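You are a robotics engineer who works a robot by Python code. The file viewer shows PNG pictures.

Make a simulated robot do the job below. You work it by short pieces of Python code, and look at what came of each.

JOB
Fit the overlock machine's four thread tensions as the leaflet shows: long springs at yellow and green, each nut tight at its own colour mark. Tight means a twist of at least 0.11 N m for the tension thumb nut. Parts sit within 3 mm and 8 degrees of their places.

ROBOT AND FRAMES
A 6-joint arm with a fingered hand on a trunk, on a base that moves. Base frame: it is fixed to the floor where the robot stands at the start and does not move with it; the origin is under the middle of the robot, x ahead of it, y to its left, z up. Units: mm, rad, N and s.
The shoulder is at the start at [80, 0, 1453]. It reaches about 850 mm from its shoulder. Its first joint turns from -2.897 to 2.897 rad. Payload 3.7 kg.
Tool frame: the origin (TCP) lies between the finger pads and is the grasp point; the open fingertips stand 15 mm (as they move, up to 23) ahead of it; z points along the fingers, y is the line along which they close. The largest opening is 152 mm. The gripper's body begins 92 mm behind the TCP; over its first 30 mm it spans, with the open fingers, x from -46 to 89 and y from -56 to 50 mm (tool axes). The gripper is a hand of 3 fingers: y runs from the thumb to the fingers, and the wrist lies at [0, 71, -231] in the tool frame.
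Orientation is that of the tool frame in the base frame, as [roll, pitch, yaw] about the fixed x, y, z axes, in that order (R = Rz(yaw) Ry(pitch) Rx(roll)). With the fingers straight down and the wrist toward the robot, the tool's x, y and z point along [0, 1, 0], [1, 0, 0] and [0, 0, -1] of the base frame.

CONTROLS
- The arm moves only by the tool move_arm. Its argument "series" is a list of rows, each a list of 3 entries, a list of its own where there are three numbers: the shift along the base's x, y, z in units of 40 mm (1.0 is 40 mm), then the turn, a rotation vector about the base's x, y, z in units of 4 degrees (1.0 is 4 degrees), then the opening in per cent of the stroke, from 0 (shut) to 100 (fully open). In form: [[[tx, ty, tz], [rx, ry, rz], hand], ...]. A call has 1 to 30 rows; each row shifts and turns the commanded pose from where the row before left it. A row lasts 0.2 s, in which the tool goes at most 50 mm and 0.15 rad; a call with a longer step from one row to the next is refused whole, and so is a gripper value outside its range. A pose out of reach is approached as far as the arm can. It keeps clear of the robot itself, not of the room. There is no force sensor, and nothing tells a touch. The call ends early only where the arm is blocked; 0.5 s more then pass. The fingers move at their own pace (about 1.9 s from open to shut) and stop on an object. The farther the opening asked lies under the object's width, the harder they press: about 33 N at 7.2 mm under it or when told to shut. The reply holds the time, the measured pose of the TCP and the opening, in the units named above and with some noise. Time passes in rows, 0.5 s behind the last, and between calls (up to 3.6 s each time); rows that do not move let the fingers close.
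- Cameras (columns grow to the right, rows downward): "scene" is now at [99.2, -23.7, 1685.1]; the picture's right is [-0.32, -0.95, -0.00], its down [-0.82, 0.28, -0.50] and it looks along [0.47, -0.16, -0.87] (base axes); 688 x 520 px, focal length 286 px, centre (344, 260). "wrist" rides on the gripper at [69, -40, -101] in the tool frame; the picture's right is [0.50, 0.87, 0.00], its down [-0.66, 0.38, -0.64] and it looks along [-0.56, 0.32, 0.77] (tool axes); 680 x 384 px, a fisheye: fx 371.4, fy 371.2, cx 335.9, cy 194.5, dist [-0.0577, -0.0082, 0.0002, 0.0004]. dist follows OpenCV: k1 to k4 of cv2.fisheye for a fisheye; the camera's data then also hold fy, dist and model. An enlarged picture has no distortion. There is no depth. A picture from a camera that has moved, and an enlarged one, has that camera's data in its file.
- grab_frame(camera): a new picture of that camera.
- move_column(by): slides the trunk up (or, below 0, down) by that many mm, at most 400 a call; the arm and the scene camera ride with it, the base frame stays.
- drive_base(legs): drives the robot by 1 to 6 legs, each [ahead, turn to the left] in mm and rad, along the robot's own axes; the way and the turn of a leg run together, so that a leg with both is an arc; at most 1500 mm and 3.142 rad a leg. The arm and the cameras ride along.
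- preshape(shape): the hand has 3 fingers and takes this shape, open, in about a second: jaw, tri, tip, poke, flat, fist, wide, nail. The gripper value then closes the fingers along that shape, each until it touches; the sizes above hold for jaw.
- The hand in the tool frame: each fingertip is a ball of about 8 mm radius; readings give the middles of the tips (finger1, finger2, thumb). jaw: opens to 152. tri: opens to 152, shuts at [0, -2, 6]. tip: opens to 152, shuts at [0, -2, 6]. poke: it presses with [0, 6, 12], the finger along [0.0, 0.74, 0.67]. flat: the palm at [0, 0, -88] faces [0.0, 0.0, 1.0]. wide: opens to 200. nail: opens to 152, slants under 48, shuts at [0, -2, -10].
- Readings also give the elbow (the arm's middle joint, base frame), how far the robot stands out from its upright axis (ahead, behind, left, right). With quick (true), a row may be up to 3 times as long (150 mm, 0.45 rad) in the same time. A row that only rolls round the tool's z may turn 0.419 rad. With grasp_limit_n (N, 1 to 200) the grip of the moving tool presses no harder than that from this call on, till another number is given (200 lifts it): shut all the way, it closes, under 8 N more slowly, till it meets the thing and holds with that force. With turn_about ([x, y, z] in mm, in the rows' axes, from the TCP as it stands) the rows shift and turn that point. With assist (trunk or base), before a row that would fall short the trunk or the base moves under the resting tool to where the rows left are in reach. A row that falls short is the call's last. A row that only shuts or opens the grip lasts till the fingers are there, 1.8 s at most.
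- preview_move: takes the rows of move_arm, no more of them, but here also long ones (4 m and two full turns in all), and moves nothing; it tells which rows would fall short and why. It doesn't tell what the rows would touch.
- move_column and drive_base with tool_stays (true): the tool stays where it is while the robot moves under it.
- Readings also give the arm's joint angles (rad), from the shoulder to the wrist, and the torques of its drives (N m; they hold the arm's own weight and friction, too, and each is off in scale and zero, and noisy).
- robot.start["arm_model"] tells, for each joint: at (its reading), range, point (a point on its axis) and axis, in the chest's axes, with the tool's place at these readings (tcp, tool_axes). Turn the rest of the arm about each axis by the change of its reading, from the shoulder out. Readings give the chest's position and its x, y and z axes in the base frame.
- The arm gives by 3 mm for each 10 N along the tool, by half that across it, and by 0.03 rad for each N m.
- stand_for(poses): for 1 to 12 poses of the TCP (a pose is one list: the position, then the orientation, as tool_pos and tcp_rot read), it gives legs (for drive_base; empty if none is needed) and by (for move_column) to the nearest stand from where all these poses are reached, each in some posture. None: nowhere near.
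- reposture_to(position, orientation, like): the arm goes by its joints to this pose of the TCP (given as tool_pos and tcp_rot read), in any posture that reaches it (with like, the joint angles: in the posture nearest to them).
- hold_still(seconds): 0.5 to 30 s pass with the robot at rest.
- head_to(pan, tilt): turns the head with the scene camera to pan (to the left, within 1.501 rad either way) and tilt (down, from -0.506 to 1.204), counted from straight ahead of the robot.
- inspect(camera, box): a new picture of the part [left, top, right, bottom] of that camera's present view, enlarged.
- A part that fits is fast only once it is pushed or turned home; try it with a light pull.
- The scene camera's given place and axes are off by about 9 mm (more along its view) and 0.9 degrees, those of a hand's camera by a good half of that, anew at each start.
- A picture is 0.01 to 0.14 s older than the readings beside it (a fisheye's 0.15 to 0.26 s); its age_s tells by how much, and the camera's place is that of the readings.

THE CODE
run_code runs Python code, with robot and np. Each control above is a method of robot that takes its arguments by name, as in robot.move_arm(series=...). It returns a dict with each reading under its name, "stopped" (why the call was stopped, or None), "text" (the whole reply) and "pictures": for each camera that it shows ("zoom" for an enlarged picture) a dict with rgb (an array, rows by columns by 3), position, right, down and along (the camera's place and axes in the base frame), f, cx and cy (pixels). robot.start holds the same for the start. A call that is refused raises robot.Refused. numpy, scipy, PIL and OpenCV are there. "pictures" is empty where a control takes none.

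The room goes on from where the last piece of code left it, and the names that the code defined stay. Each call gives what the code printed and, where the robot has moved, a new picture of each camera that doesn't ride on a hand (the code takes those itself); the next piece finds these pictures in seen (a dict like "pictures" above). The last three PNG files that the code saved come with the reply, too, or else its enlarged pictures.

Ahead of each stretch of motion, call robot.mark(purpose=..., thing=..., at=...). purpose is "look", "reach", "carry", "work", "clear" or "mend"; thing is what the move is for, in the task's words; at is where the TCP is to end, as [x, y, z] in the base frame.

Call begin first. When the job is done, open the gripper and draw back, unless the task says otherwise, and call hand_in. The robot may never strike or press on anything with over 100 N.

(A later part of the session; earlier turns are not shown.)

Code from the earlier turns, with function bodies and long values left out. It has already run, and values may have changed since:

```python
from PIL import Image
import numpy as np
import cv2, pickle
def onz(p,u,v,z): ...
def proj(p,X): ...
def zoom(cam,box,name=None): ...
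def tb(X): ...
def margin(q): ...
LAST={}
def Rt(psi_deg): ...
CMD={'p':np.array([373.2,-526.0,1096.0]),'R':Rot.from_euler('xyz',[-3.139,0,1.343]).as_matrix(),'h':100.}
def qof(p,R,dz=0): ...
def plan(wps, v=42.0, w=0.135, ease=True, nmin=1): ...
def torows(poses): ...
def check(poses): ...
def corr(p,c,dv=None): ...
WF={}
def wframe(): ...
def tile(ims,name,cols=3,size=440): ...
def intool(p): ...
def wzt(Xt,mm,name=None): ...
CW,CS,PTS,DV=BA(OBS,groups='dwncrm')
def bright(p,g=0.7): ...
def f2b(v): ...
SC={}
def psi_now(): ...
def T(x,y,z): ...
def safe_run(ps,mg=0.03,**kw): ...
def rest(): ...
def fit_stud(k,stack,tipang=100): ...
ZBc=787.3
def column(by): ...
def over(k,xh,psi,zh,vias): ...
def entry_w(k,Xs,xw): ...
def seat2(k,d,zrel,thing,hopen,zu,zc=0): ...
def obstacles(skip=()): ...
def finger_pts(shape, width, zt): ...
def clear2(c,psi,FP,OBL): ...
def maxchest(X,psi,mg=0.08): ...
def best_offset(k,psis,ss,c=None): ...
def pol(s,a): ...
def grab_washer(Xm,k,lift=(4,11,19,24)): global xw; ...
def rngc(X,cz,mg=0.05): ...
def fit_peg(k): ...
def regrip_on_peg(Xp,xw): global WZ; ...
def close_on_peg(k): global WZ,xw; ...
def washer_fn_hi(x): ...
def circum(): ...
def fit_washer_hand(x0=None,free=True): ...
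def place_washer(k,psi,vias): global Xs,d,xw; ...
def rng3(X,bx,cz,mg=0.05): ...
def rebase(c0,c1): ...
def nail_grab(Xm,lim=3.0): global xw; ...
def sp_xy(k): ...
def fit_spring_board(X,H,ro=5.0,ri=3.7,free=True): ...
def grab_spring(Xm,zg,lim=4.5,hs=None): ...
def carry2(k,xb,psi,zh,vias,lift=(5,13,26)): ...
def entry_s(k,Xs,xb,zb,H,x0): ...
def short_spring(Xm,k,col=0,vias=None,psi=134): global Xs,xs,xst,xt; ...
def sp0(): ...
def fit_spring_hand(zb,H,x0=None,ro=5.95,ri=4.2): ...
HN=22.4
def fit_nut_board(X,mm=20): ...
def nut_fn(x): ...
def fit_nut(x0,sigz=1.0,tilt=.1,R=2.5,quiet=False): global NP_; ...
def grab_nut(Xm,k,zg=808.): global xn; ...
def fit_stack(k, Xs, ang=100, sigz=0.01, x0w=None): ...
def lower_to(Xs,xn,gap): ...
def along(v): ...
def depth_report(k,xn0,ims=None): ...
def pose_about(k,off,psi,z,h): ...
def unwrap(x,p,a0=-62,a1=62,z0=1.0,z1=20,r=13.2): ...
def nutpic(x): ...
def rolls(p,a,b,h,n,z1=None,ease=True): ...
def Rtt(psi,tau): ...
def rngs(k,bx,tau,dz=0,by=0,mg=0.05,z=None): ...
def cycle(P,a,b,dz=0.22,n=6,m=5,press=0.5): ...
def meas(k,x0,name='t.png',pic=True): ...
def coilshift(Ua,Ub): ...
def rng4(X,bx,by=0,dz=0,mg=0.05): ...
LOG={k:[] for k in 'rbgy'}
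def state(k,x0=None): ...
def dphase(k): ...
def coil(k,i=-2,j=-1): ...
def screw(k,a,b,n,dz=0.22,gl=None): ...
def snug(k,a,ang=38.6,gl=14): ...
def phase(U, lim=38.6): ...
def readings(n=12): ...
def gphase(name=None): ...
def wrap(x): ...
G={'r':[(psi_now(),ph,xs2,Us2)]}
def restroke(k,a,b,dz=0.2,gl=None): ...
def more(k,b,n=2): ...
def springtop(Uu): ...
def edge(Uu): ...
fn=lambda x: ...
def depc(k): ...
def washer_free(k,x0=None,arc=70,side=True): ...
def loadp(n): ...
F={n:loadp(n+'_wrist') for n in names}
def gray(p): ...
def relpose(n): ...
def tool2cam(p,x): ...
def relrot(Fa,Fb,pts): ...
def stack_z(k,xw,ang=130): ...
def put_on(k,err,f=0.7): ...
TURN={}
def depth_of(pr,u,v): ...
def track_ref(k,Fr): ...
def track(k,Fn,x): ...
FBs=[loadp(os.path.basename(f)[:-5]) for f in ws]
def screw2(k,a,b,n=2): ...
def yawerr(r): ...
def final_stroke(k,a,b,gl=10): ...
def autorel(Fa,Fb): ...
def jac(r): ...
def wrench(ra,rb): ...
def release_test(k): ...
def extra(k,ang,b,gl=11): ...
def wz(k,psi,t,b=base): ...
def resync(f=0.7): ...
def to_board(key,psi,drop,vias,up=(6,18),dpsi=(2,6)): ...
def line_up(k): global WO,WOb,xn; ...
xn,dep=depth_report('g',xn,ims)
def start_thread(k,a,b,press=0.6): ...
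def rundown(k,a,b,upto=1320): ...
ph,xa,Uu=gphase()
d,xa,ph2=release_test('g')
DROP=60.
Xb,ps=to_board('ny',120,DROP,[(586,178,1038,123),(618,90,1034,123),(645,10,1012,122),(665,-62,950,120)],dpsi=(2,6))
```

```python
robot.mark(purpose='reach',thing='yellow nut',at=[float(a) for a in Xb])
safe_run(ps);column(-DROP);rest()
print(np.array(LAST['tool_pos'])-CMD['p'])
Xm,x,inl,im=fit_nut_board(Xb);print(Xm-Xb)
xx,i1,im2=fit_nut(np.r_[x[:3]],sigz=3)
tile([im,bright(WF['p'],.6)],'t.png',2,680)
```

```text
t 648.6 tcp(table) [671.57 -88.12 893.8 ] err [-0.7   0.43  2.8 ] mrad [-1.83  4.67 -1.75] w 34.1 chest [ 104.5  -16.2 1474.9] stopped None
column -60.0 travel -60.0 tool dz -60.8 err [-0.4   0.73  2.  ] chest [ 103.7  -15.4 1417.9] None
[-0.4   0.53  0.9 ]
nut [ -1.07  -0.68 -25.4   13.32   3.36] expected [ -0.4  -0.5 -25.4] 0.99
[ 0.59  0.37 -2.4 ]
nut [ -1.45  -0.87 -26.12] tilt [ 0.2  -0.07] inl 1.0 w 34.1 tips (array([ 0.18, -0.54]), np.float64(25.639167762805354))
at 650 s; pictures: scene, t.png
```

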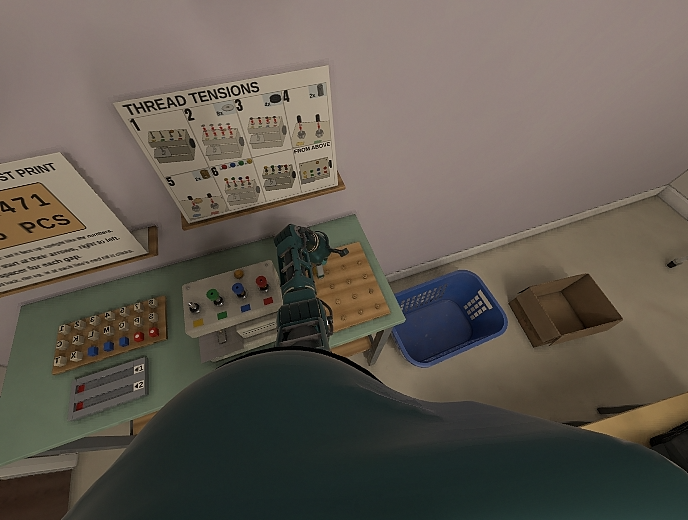

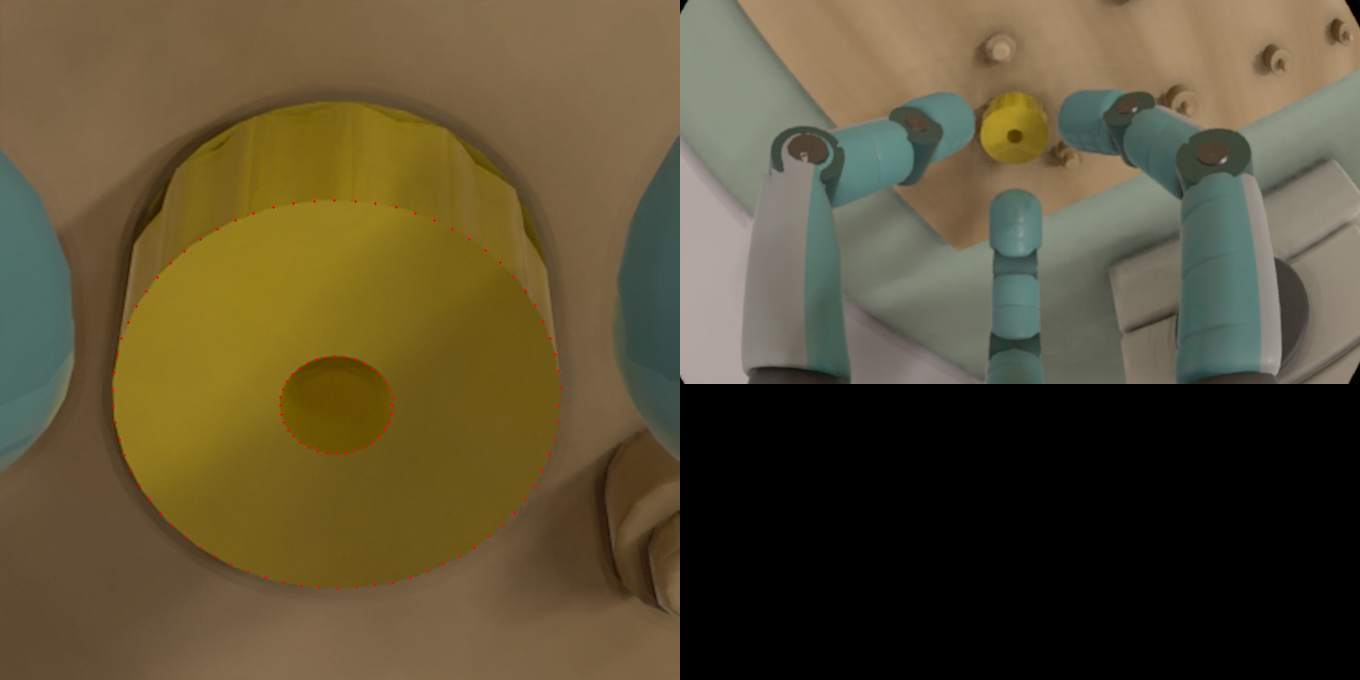

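```python
q=intool(WF['p']);zb=ZBc-CMD['p'][2]
tips=np.array(LAST['fingertips'])[:,:2]*[1,-1]+(x[:2]-[-.4,-.5])
for u in [(386,153),(320,47),(502,100)]:
    X=onz(q,u[0],u[1],zb+8);print(X.round(1),np.linalg.norm(tips-X[:2],axis=1).round(1))
```

```text
[ -2.6 -26.9 -35.7] [27.6 25.1 51.9]
[ 25.4  20.9 -35.7] [34.8 59.  26.1]
[ 47.  -54.9 -35.7] [48.3 81.8 92.8]
at 650 s; pictures: none, as the robot has not moved
```

```python
inl,im0=grab_nut(Xm+f2b([-.15,-.1,0]),'y')
assert inl>0.85 and np.abs(xn[3:]).max()<0.06
column(DROP)
vias=[(668,-62,965,127),(655,0,1022,142),(635,90,1040,164),(612,190,1041,185)]
pz=over('y',xn,200,SC['y'][2]+41,vias);print([tb(p[0]).round().tolist() for p in pz],check(pz))
Image.fromarray(im0).save('t.png')
```

```text
t 652.8 tcp(table) [672.79 -87.63 809.8 ] err [-0.11  0.12  1.8 ] mrad [-2.96  4.33 -1.75] w 21.0 chest [ 103.9  -15.5 1417.9] stopped None
t 653.9 tcp(table) [672.39 -87.21 835.1 ] err [-0.41  0.62  2.1 ] mrad [-2.96  4.33 -1.75] w 21.0 chest [ 103.9  -15.5 1417.9] stopped None
nut [ 0.15 -0.82 -2.49] tilt [-0.13 -0.27] inl 0.99 w 21.0 tips (array([0.49, 0.02]), np.float64(18.2868017382514))
column 60.0 travel 60.0 tool dz 58.6 err [0.09 0.72 0.7 ] chest [ 105.   -14.8 1475.6] None
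[[670.0, -73.0, 933.0], [667.0, -56.0, 970.0], [661.0, -27.0, 998.0], [654.0, 3.0, 1023.0], [648.0, 32.0, 1028.0], [641.0, 62.0, 1034.0], [635.0, 91.0, 1040.0], [627.0, 125.0, 1040.0], [619.0, 159.0, 1041.0], [610.0, 193.0, 1041.0], [594.0, 223.0, 1038.0], [584.0, 241.0, 1036.0], [579.0, 249.0, 1036.0], [577.0, 252.0, 1035.0]] [0.71, 0.68, 0.61, 0.52, 0.45, 0.38, 0.31, 0.27, 0.22, 0.17, 0.12, 0.04, 0.06, 0.07]
at 655 s; pictures: scene, t.png
```

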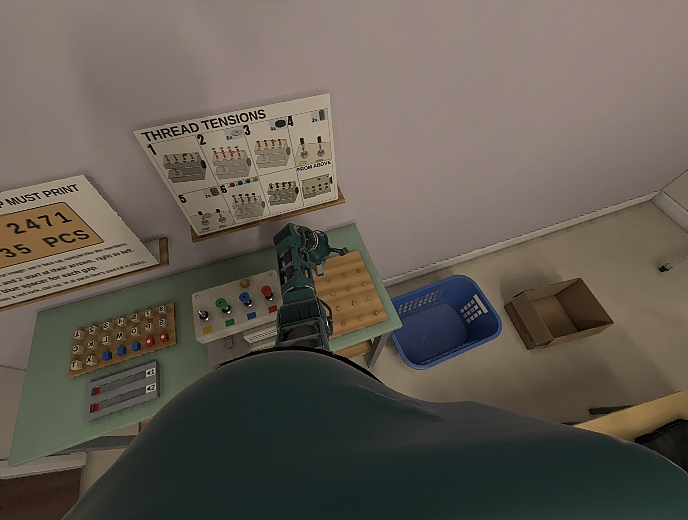

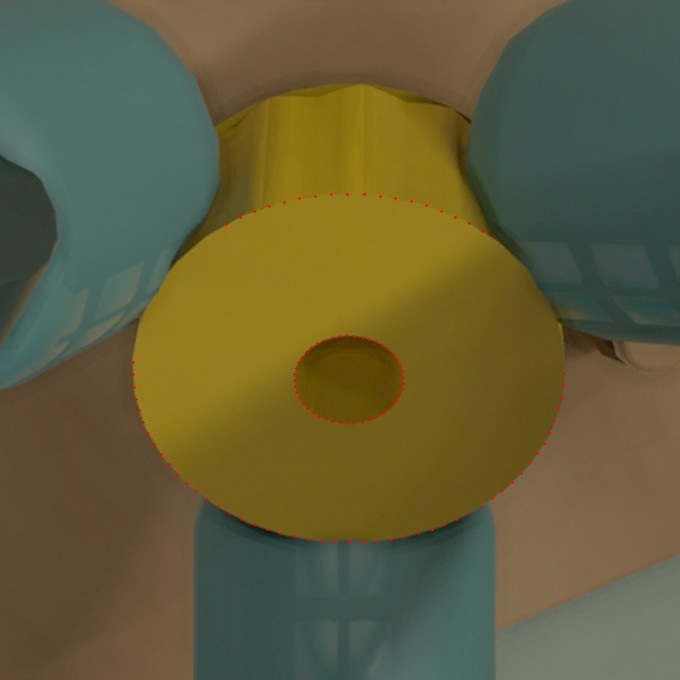

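```python
carry2('y',xn,199,SC['y'][2]+41,vias,lift=())
xn,i1,im1=fit_nut(xn)
Xs,i2,im2=fit_stud('y','spring',tipang=120)
xw0,i3,im3=fit_stack('y',Xs,130)
print(stack_z('y',xw0))
tile([im1,im2,im3],'t.png',3,500)
```

```text
[0.73, 0.67, 0.59, 0.5, 0.42, 0.35, 0.29, 0.24, 0.19, 0.14, 0.05, 0.08, 0.09]
t 658.2 tcp(table) [ 576.52  253.17 1036.5 ] err [-0.31  0.85  1.1 ] mrad [-1.26  2.48  5.43] w 21.0 chest [ 104.9  -14.6 1475.6] stopped None
nut [-0.21 -0.8  -2.84] tilt [-0.1  -0.03] inl 0.97 w 21.1 tips (array([0.24, 0.61]), np.float64(17.69223898349344))
stud y [0.74 0.76 0.   0.  ] inl 1.0 vs known [ 1.62 -0.43  0.  ]
washer [  1.04   1.31 -71.4 ] expected [  0.74   0.76 -71.4 ] 0.62
(array([  0.5 ,   1.04, -73.12]), 1.0)
at 659 s; pictures: scene, t.png
```

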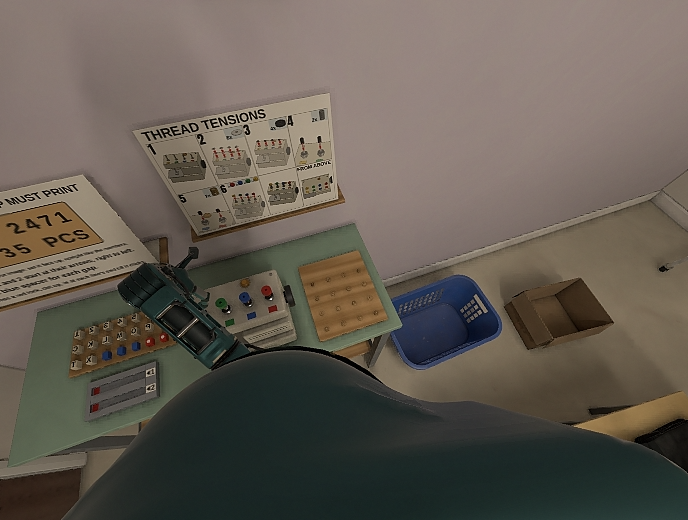

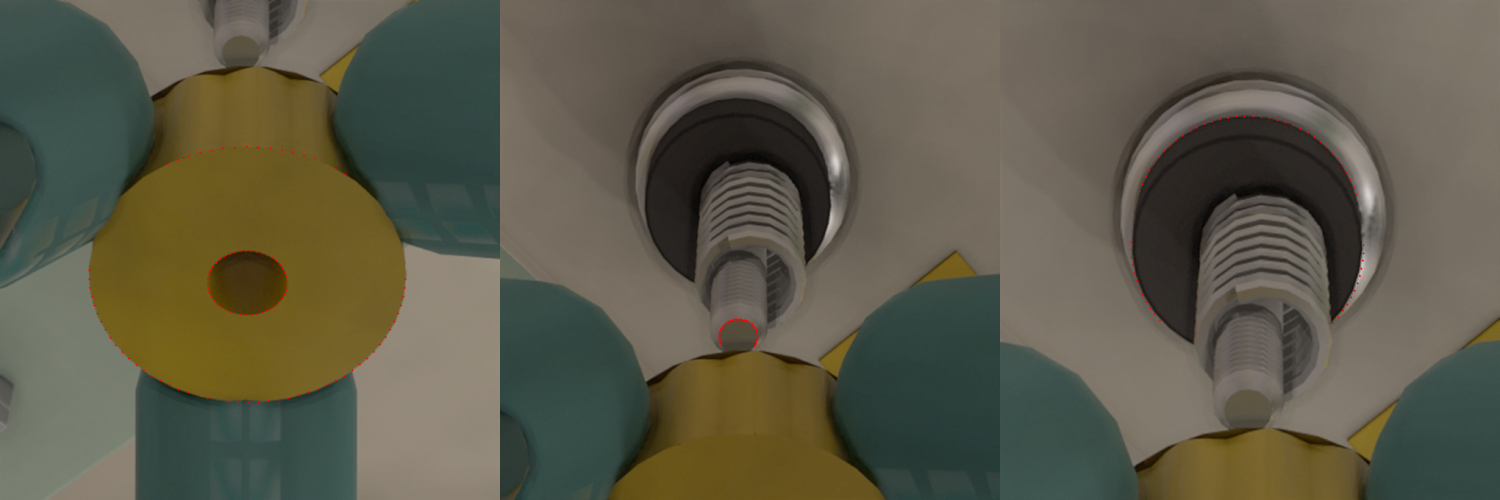

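```python
p=wzt((xw0-[0,0,8])*[1,-1,-1],17);a=bright(p,.7)
b=cv2.resize(bright(FBs[0],.7)[230:330,185:285],(680,680),interpolation=cv2.INTER_CUBIC)
c=cv2.resize(bright(F['747'],.7)[235:345,170:280],(680,680),interpolation=cv2.INTER_CUBIC)
d_=bright(WF['p'],.7)
tile([a,b,c,d_],'t.png',2,680)
```

```text
at 659 s; pictures: t.png
```

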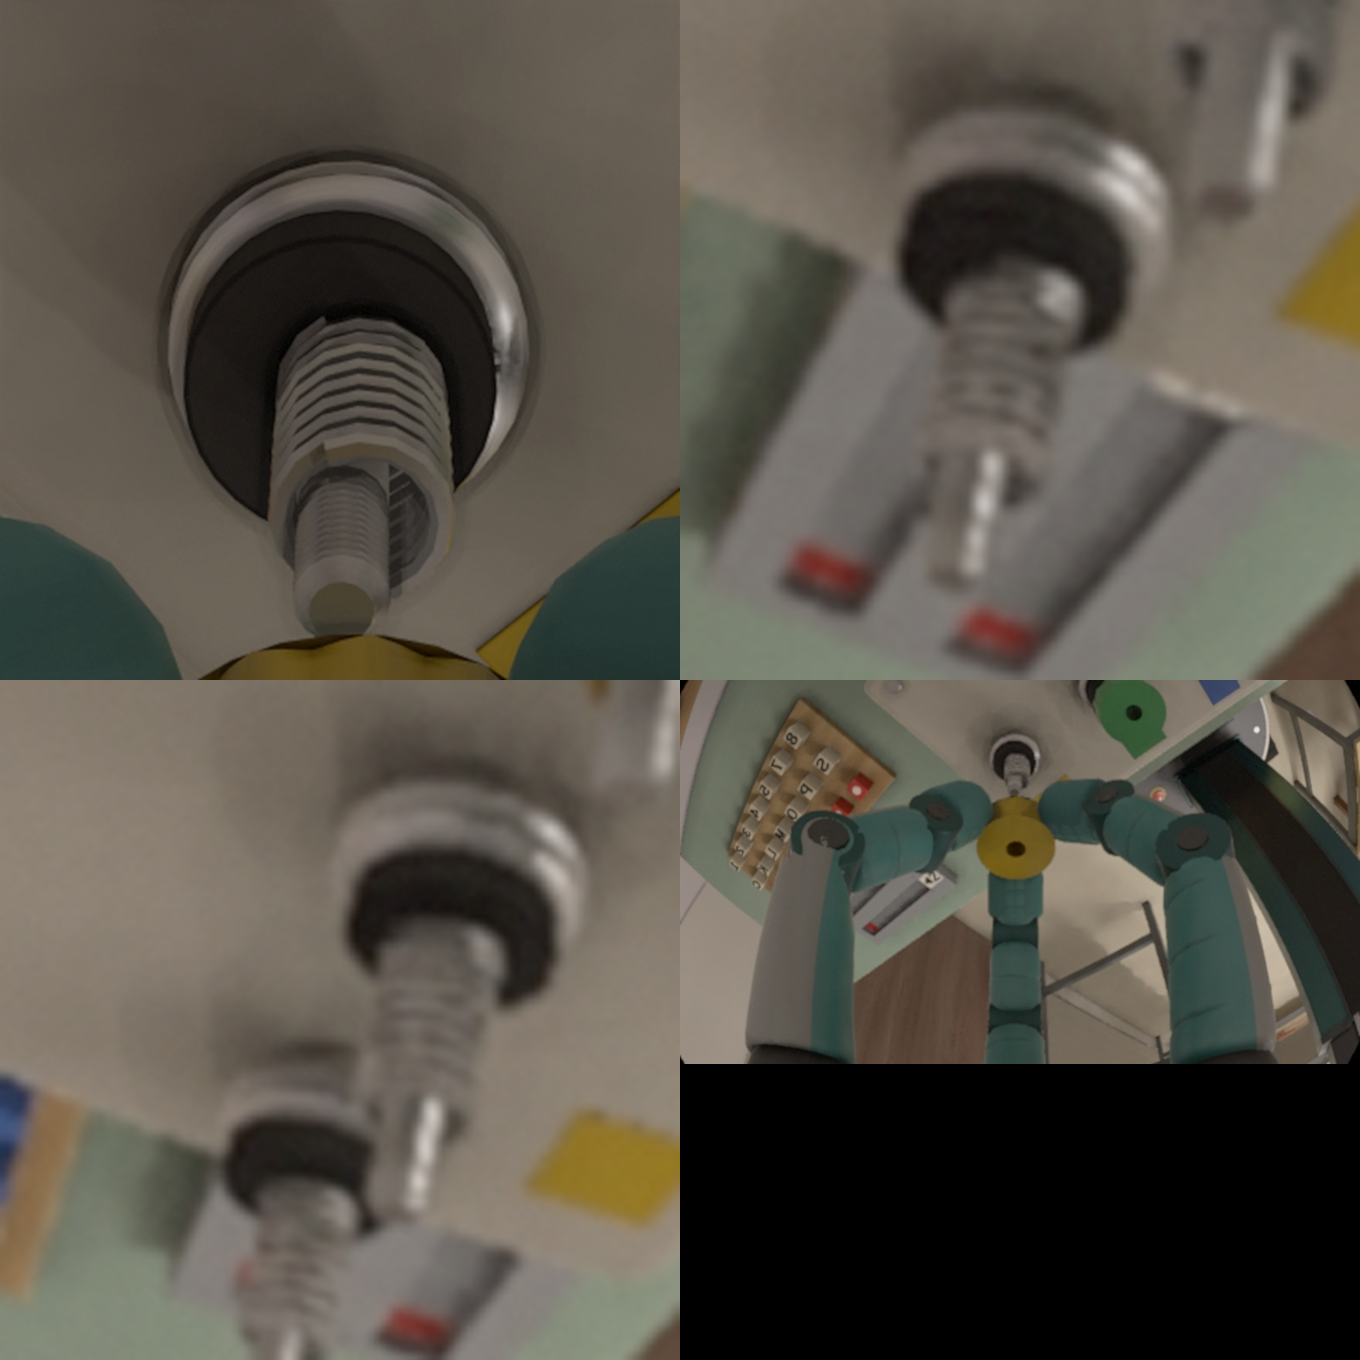

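```python
xw0,i3,im3=fit_stack('y',Xs,60)
err=line_up('y')
```

```text
washer [  1.03   1.3  -71.4 ] expected [  0.74   0.76 -71.4 ] 1.0
[0.29 0.55]
t 659.8 tcp(table) [ 578.74  252.47 1018.1 ] err [0.06 0.41 1.26] mrad [0.73 2.68 5.44] w 21.1 chest [ 104.9  -14.7 1475.6] stopped None
nut [-0.11 -0.79 -2.75] tilt [0.11 0.05] inl 0.98 w 21.1 tips (array([0.24, 0.61]), np.float64(17.69223898349344))
washer [ -0.44  -0.05 -52.84] expected [  0.12  -0.25 -52.84] 1.0
stud minus bore [-0.59  0.2 ] (np.float64(-0.41761799724013055), np.float64(0.4654736557907959)) [0.16 0.61 1.46]
at 660 s; pictures: scene, t.png
```

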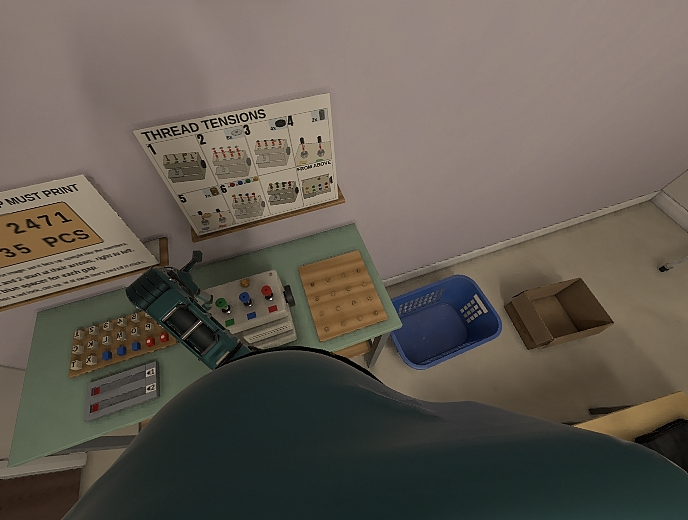

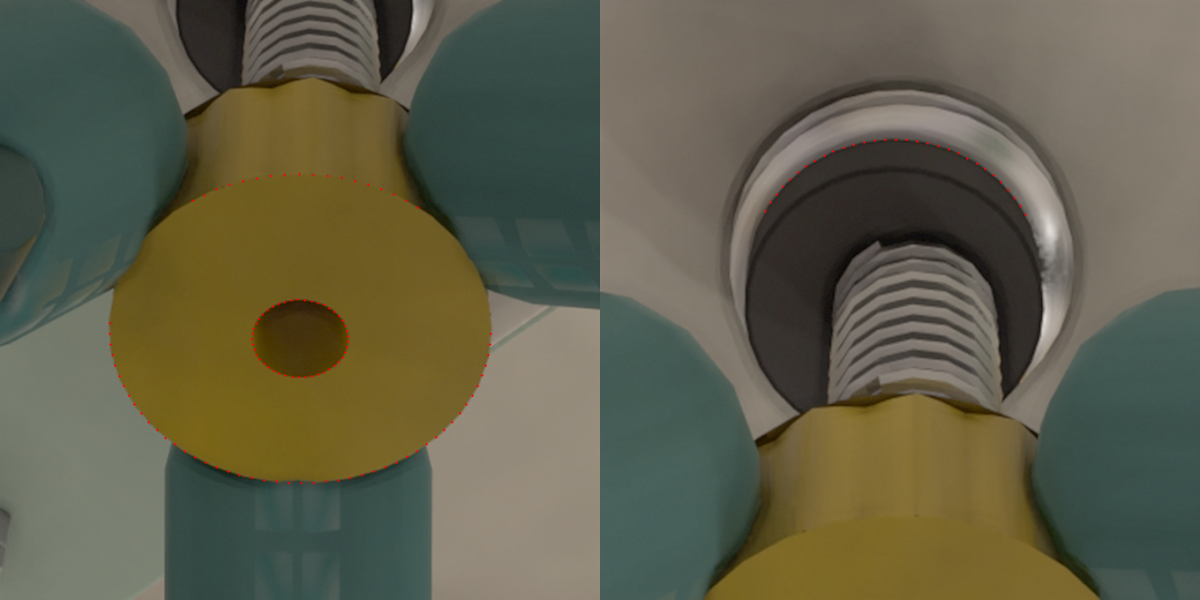

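```python
put_on('y',err+np.array([-.15,-.08]),0.9)
ims=[];xn,dep=depth_report('y',xn,ims);print(dep)
tile(ims,'t.png',2,600)
print([round(margin(qof(np.r_[SC['y'][:2],z],Rt(a))),2) for z in (1008,1002) for a in (112,113,114,199,200)])
```

```text
t 662.2 tcp(table) [ 578.87  253.22 1010.6 ] err [0.31 0.44 2.06] mrad [0.73 2.68 5.44] w 21.1 chest [ 104.9  -14.7 1475.6] stopped None
washer [  0.8    0.11 -44.54] expected [  0.12  -0.25 -44.54] 1.0
nut in hand [-0.14 -0.83 -2.84] [ 0.26 -0.03] | commanded depth 7.3, arm held back 1.3, across 0.0 torq [1.19, 11.46, 1.92, 6.49, -0.13, 0.71, 0.32] w 21.1
5.949495154425201
[np.float64(0.05), np.float64(0.06), np.float64(0.06), np.float64(0.11), np.float64(0.09), np.float64(0.06), np.float64(0.07), np.float64(0.08), np.float64(0.11), np.float64(0.09)]
at 663 s; pictures: scene, t.png
```

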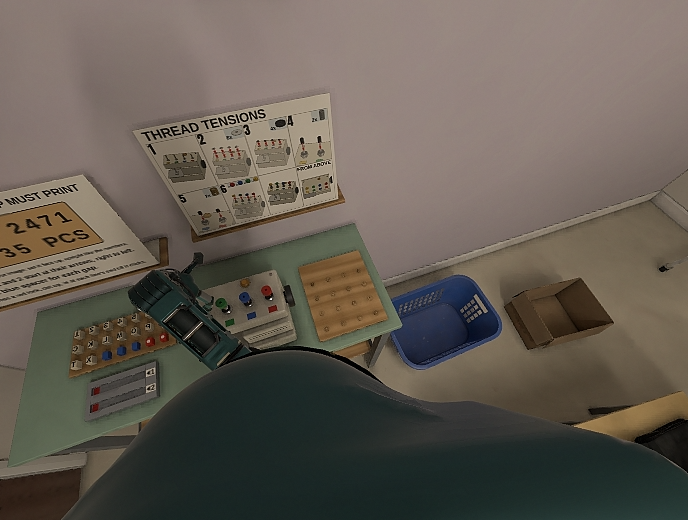

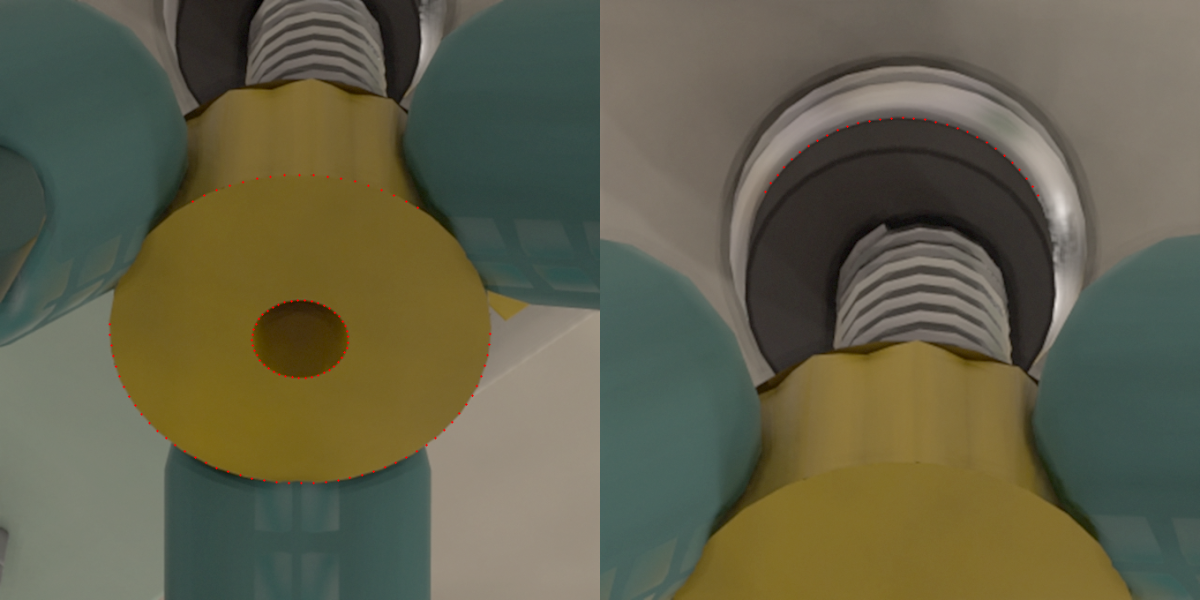

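```python
start_thread('y',199,112,press=1.2)
rundown('y',199,112,upto=430)
```

```text
[0.18, 0.33, 0.47, 0.55, 0.49, 0.43, 0.36, 0.29, 0.22, 0.15, 0.08, 0.05, 0.05, 0.11, 0.32, 0.52, 0.28, 0.11]
t 667.5 tcp(table) [ 576.75  253.95 1008.2 ] err [-1.48  1.91  1.8 ] mrad [-3.25  2.27  5.43] w 34.5 chest [ 104.9  -14.6 1475.6] stopped None
nut [-0.09 -1.1  -0.24] tilt [0.8 0.1] inl 1.0 0.86 along 0.64 across 0.48 depth 6.00
nut [ 0.47 -0.89 -1.18] tilt [0.6 0.4] inl 1.0 0.86 along 0.80 across 0.26 depth 6.60
t 676.0 turned 257 count depth 6.71 err [-0.57  2.11  1.29] flutes -7.4
   heights [ 0.   -0.59] behind by -0.11
nut [-0.14 -0.89 -1.32] tilt [0.4 0. ] inl 1.0 0.77 along 1.33 across 0.38 depth 6.98
t 685.3 turned 427 count depth 7.19 err [-0.74  2.68  2.44] flutes -8.3
   heights [ 0.   -0.58 -1.06] behind by -0.06
at 685 s; pictures: scene, t.png
```

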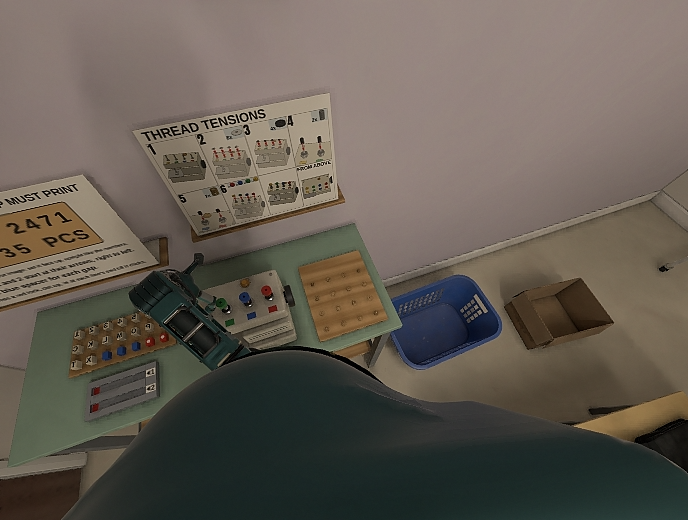

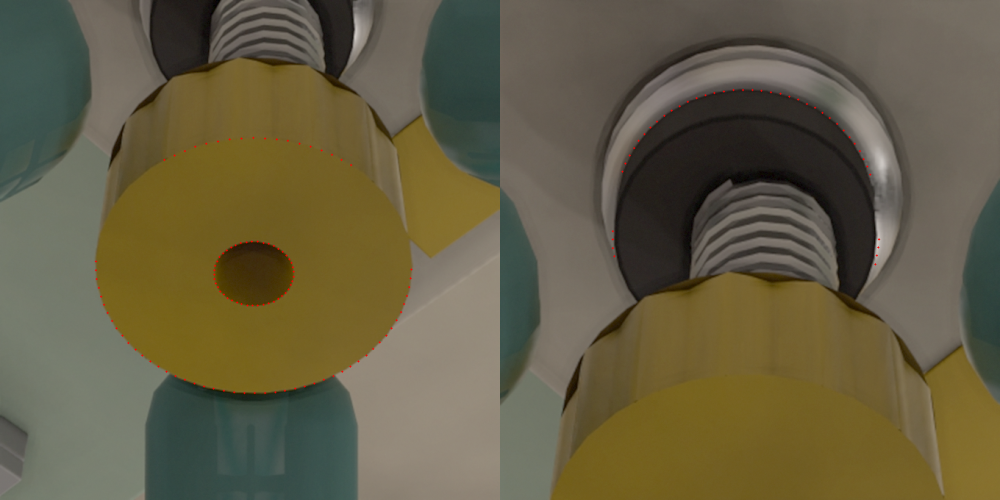

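```python
rundown('y',199,112,upto=1450)
```

```text
nut [ 0.07 -0.2  -0.61] tilt [0.8 0.3] inl 1.0 0.89 along 0.61 across 0.40 depth 7.46
t 693.8 turned 597 count depth 7.66 err [0.81 2.46 1.96] flutes -12.4
   heights [ 0.   -0.59 -1.06 -1.4 ] behind by 0.13
nut [-0.57 -1.21 -1.66] tilt [0.6 0.3] inl 1.0 0.77 along 0.97 across 0.30 depth 8.06
t 702.2 turned 767 count depth 8.13 err [0.25 1.59 2.09] flutes -12.1
   heights [ 0.   -0.59 -1.06 -1.4  -1.91] behind by 0.03
nut [-0.67 -0.68 -0.96] tilt [0.6 0.5] inl 1.0 0.91 along 0.71 across 0.23 depth 8.31
t 710.7 turned 937 count depth 8.60 err [0.4  1.35 1.08] flutes -12.5
   heights [ 0.   -0.59 -1.06 -1.4  -1.91 -2.38] behind by 0.00
nut [ 0.31 -0.65 -1.08] tilt [0.6 0.2] inl 1.0 0.82 along 0.91 across 0.34 depth 8.96
t 719.1 turned 1107 count depth 9.07 err [0.51 1.07 2.7 ] flutes -11.8
   heights [ 0.   -0.59 -1.06 -1.4  -1.91 -2.38 -2.88] behind by -0.02
nut [-0.7  -0.97 -1.42] tilt [0.7 0.1] inl 1.0 0.82 along 0.86 across 0.46 depth 9.31
t 728.0 turned 1277 count depth 9.55 err [0.47 0.78 1.94] flutes -6.4
   heights [ 0.   -0.59 -1.06 -1.4  -1.91 -2.38 -2.88 -3.26] behind by 0.07
nut [-0.49 -0.75 -1.31] tilt [0.4 0.1] inl 1.0 0.8 along 1.07 across 0.33 depth 9.45
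t 736.5 turned 1447 count depth 10.02 err [0.26 0.4  2.26] flutes -11.4
   heights [ 0.   -0.59 -1.06 -1.4  -1.91 -2.38 -2.88 -3.26 -3.84] behind by -0.04
at 737 s; pictures: scene, t.png
```

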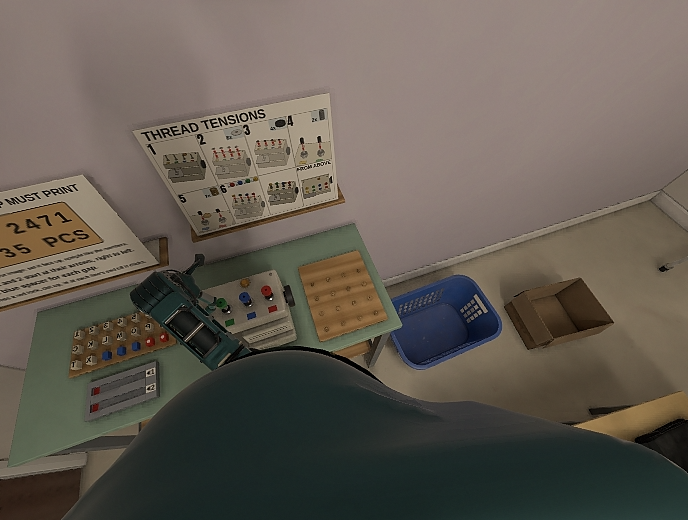

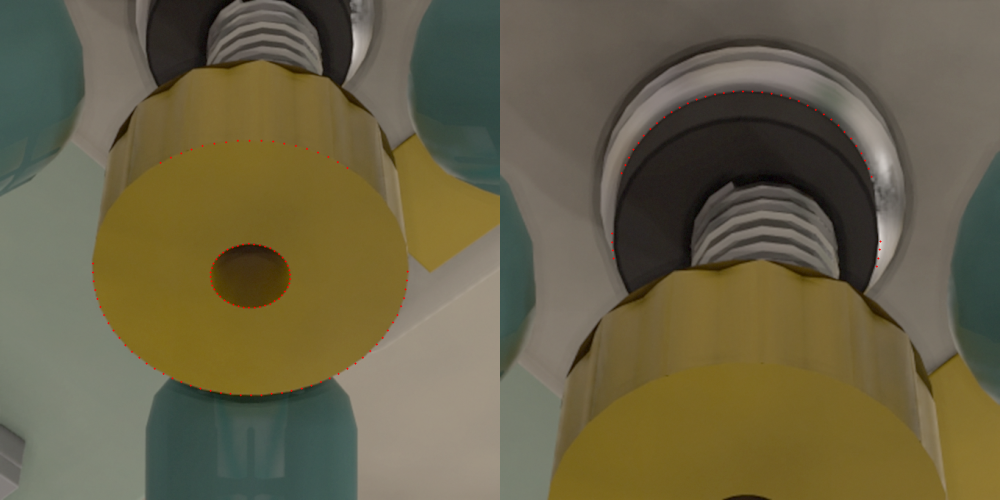

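```python
final_stroke('y',199,112,gl=11);rest();print(LAST['joint torques'],yawerr(LAST))
ph,xa,Uu=gphase();G['y'].append((psi_now(),ph,xa,Uu))
d,xa,ph2=release_test('y')
```

```text
nut [-0.95 -1.15 -0.22] inl 0.98 phase in hand [6.19 0.46 0.18]
hand turned 87 nut turned (mod 25.7) -0.1 free 9.9 yaw lag 2.9 [2.04, 14.89, 1.99, 6.45, -0.74, 0.31, 0.58] [[14.4, 8.7, 4.6], [-16.1, 8.5, 5.7], [0.4, -16.8, 5.7]]
[1.84, 14.53, 1.94, 6.58, -0.9, 0.43, 0.64] 4.869811644876106
nut [-0.91 -1.12 -0.29] inl 0.99 phase in hand [6.23 0.45 0.19]
camera moved [ 0.7  1.   0.1 -0.4 -3.2 -4.7] res 0.19 yaw lag before/after 4.9 0.9
wrench [-0.41 -2.07  1.    0.57 -0.64  0.11] [1.84, 14.53, 1.94, 6.58, -0.9, 0.43, 0.64] [1.23, 13.99, 1.95, 5.82, -0.57, 0.02, 0.31]
nut [ 0.36 -0.8  -0.68] inl 1.0 phase in hand [8.09 0.54 0.18]
nut sprang back 1.6
at 741 s; pictures: scene, 1160_zoom.png, 1165_zoom.png, 1166_zoom.png
```

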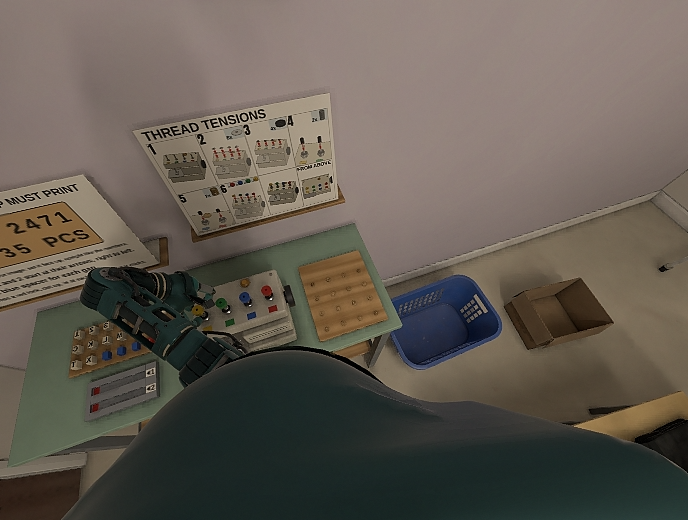

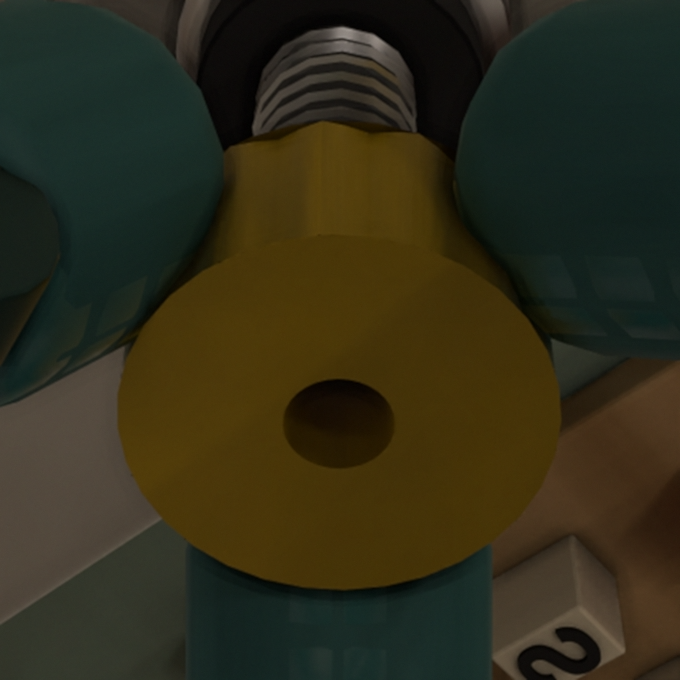

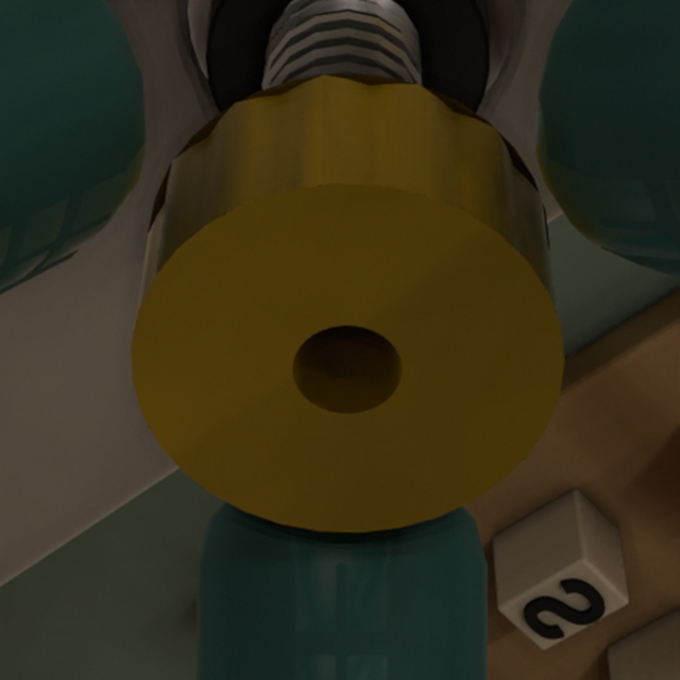

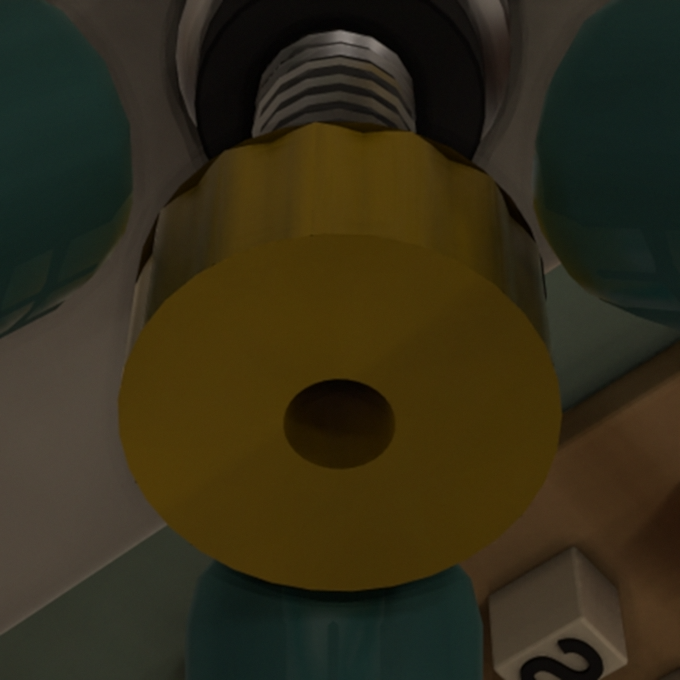

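```python
extra('y',56,113);rest();print(LAST['joint torques'],yawerr(LAST))
ph,xa,Uu=gphase();G['y'].append((psi_now(),ph,xa,Uu))
d,xa,ph2=release_test('y')
Image.fromarray(bright(WF['p'],.7)).save('t.png')
```

```text
nut [ 0.37 -0.79 -0.67] inl 1.0 phase in hand [8.12 0.54 0.18]
nut [-0.49  0.1  -0.35] inl 1.0 phase in hand [-0.85  0.41  0.2 ]
hand turned 56 nut turned (mod 25.7) 8.0 free 4.6 yaw lag 10.4 [3.05, 14.76, 2.0, 6.39, -1.15, -0.12, 0.64]
[2.86, 14.47, 1.88, 6.3, -1.34, -0.17, 0.57] 10.416905924247667
nut [ 0.08  0.61 -0.39] inl 1.0 phase in hand [3.07 0.39 0.18]
camera moved [-0.1 -1.6  0.9  0.3  0.1 -9.6] res 0.19 yaw lag before/after 10.4 -0.6
wrench [ 0.76 -3.31  2.49  0.22 -0.07 -0.27] [2.86, 14.47, 1.88, 6.3, -1.34, -0.17, 0.57] [1.1, 13.87, 2.03, 5.82, -0.54, 0.08, 0.32]
nut [ 0.04 -1.46 -1.13] inl 1.0 phase in hand [5.65 0.44 0.2 ]
nut sprang back 2.0
at 746 s; pictures: scene, t.png
```

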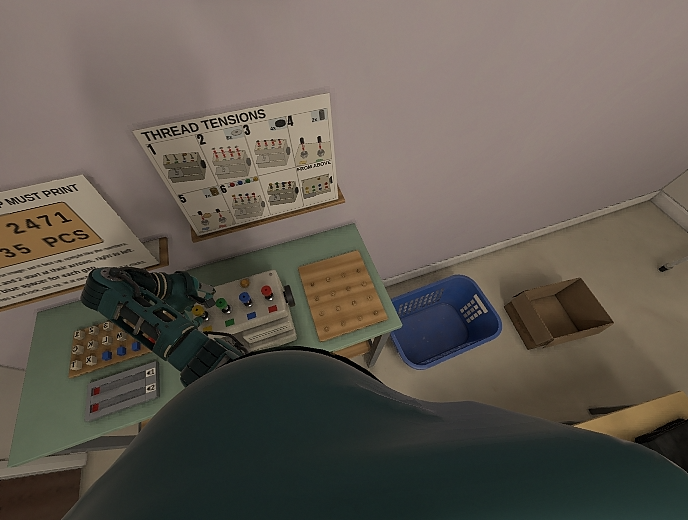

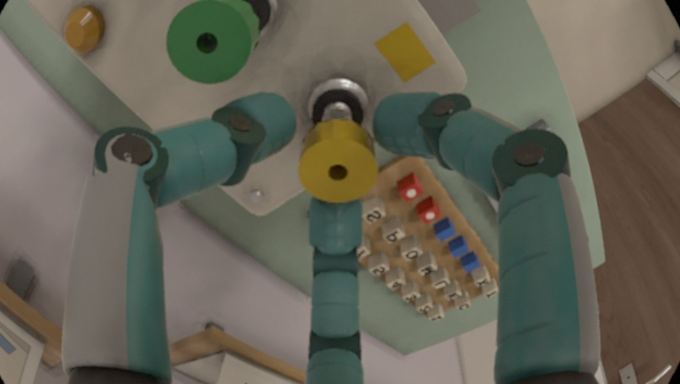

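```python
P0=CMD['p'].copy();p0=psi_now();sv=dict(CMD)
pre=[(P0+[0,0,z],Rt(p0+d_),HN) for z,d_ in ((6,2),(18,6),(36,11))];CMD['p'],CMD['R']=pre[-1][:2]
ps=plan([(T(578,205,1056),Rt(128),40),(T(574,80,1062),Rt(126),75),(T(570,-70,1055),Rt(120),100)],v=46,ease=False);CMD.update(sv)
last=ps[-1];a=ps[-2][0];ps=pre+ps[:-1]+[(last[0]+f*(a-last[0]),last[1],100) for f in (0.35,0)]
print([tb(p[0]).round().tolist()+[round(p[2])] for p in ps],check(ps))
print(robot.preview_move(series=torows(ps))['text'])
```

```text
[[579.0, 252.0, 1009.0, 22], [579.0, 252.0, 1021.0, 22], [579.0, 252.0, 1039.0, 22], [578.0, 214.0, 1053.0, 37], [577.0, 174.0, 1058.0, 49], [576.0, 133.0, 1059.0, 60], [574.0, 92.0, 1061.0, 72], [573.0, 52.0, 1061.0, 80], [572.0, 11.0, 1059.0, 86], [571.0, -29.0, 1057.0, 93], [570.0, -56.0, 1056.0, 100], [570.0, -70.0, 1055.0, 100]] [0.07, 0.07, 0.07, 0.07, 0.07, 0.08, 0.1, 0.13, 0.16, 0.2, 0.23, 0.25]
every row is in reach
fingertips at the last pose, as now bent (base frame): [[514.0, -192.0, 1050.0], [556.0, -179.0, 1050.0], [546.0, -221.0, 1050.0]]
at 746 s; pictures: scene
```

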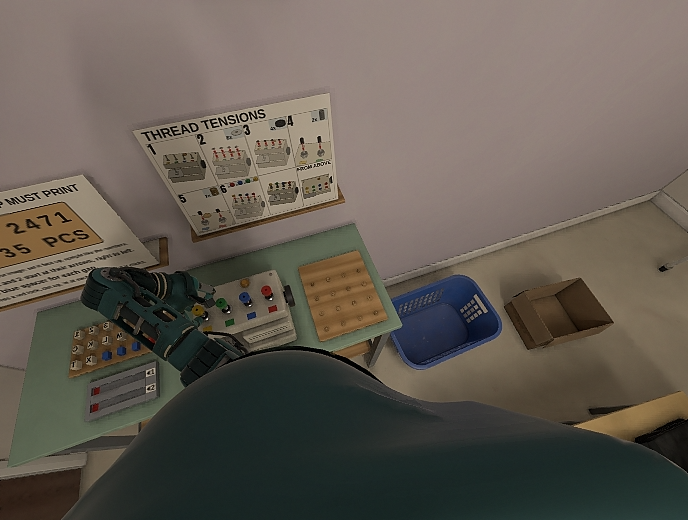

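```python
CMD['p'],CMD['R']=pre[-1][:2]
ps=plan([(T(576,205,1056),Rt(129),40),(T(558,80,1062),Rt(130),75),(T(525,-75,1052),Rt(122),100)],v=46,ease=False);CMD.update(sv)
last=ps[-1];a=ps[-2][0];ps=pre+ps[:-1]+[(last[0]+f*(a-last[0]),last[1],100) for f in (0.35,0)]
print(check(ps))
robot.mark(purpose='clear',thing='overlock machine',at=[float(v) for v in ps[-1][0]])
safe_run(ps);rest()
p=wframe();Image.fromarray(bright(p,.7)).save('w.png')
pc=corr(p,CW);ims=[]
for k in 'rbgy':
    u=proj(pc,SC[k]-[0,0,12]);d=np.linalg.norm(SC[k]-pc['position']);h=max(371*38/d,32);print(k,u)
    try: ims.append(bright(zoom('wrist',[max(u[0]-h,0),max(u[1]-h,0),min(u[0]+h,680),min(u[1]+h,384)]),.7))
    except Exception as e: print(e)
tile(ims,'t.png',2,640)
sc=zoom('scene',[183,255,303,346]);Image.fromarray(bright(sc,.7)).save('a.png')
```

```text
[0.07, 0.07, 0.07, 0.07, 0.08, 0.09, 0.11, 0.13, 0.16, 0.2, 0.22, 0.24]
t 749.0 tcp(table) [ 524.35  -75.43 1054.7 ] err [-0.74 -0.27  2.7 ] mrad [-0.1   5.25 -0.67] w 124.9 chest [ 104.8  -15.  1475.7] stopped None
r [359.03 273.12]
b [389.37 308.09]
g [413.87 339.04]
y [430.3 358.3]
at 750 s; pictures: scene, w.png, t.png, a.png
```

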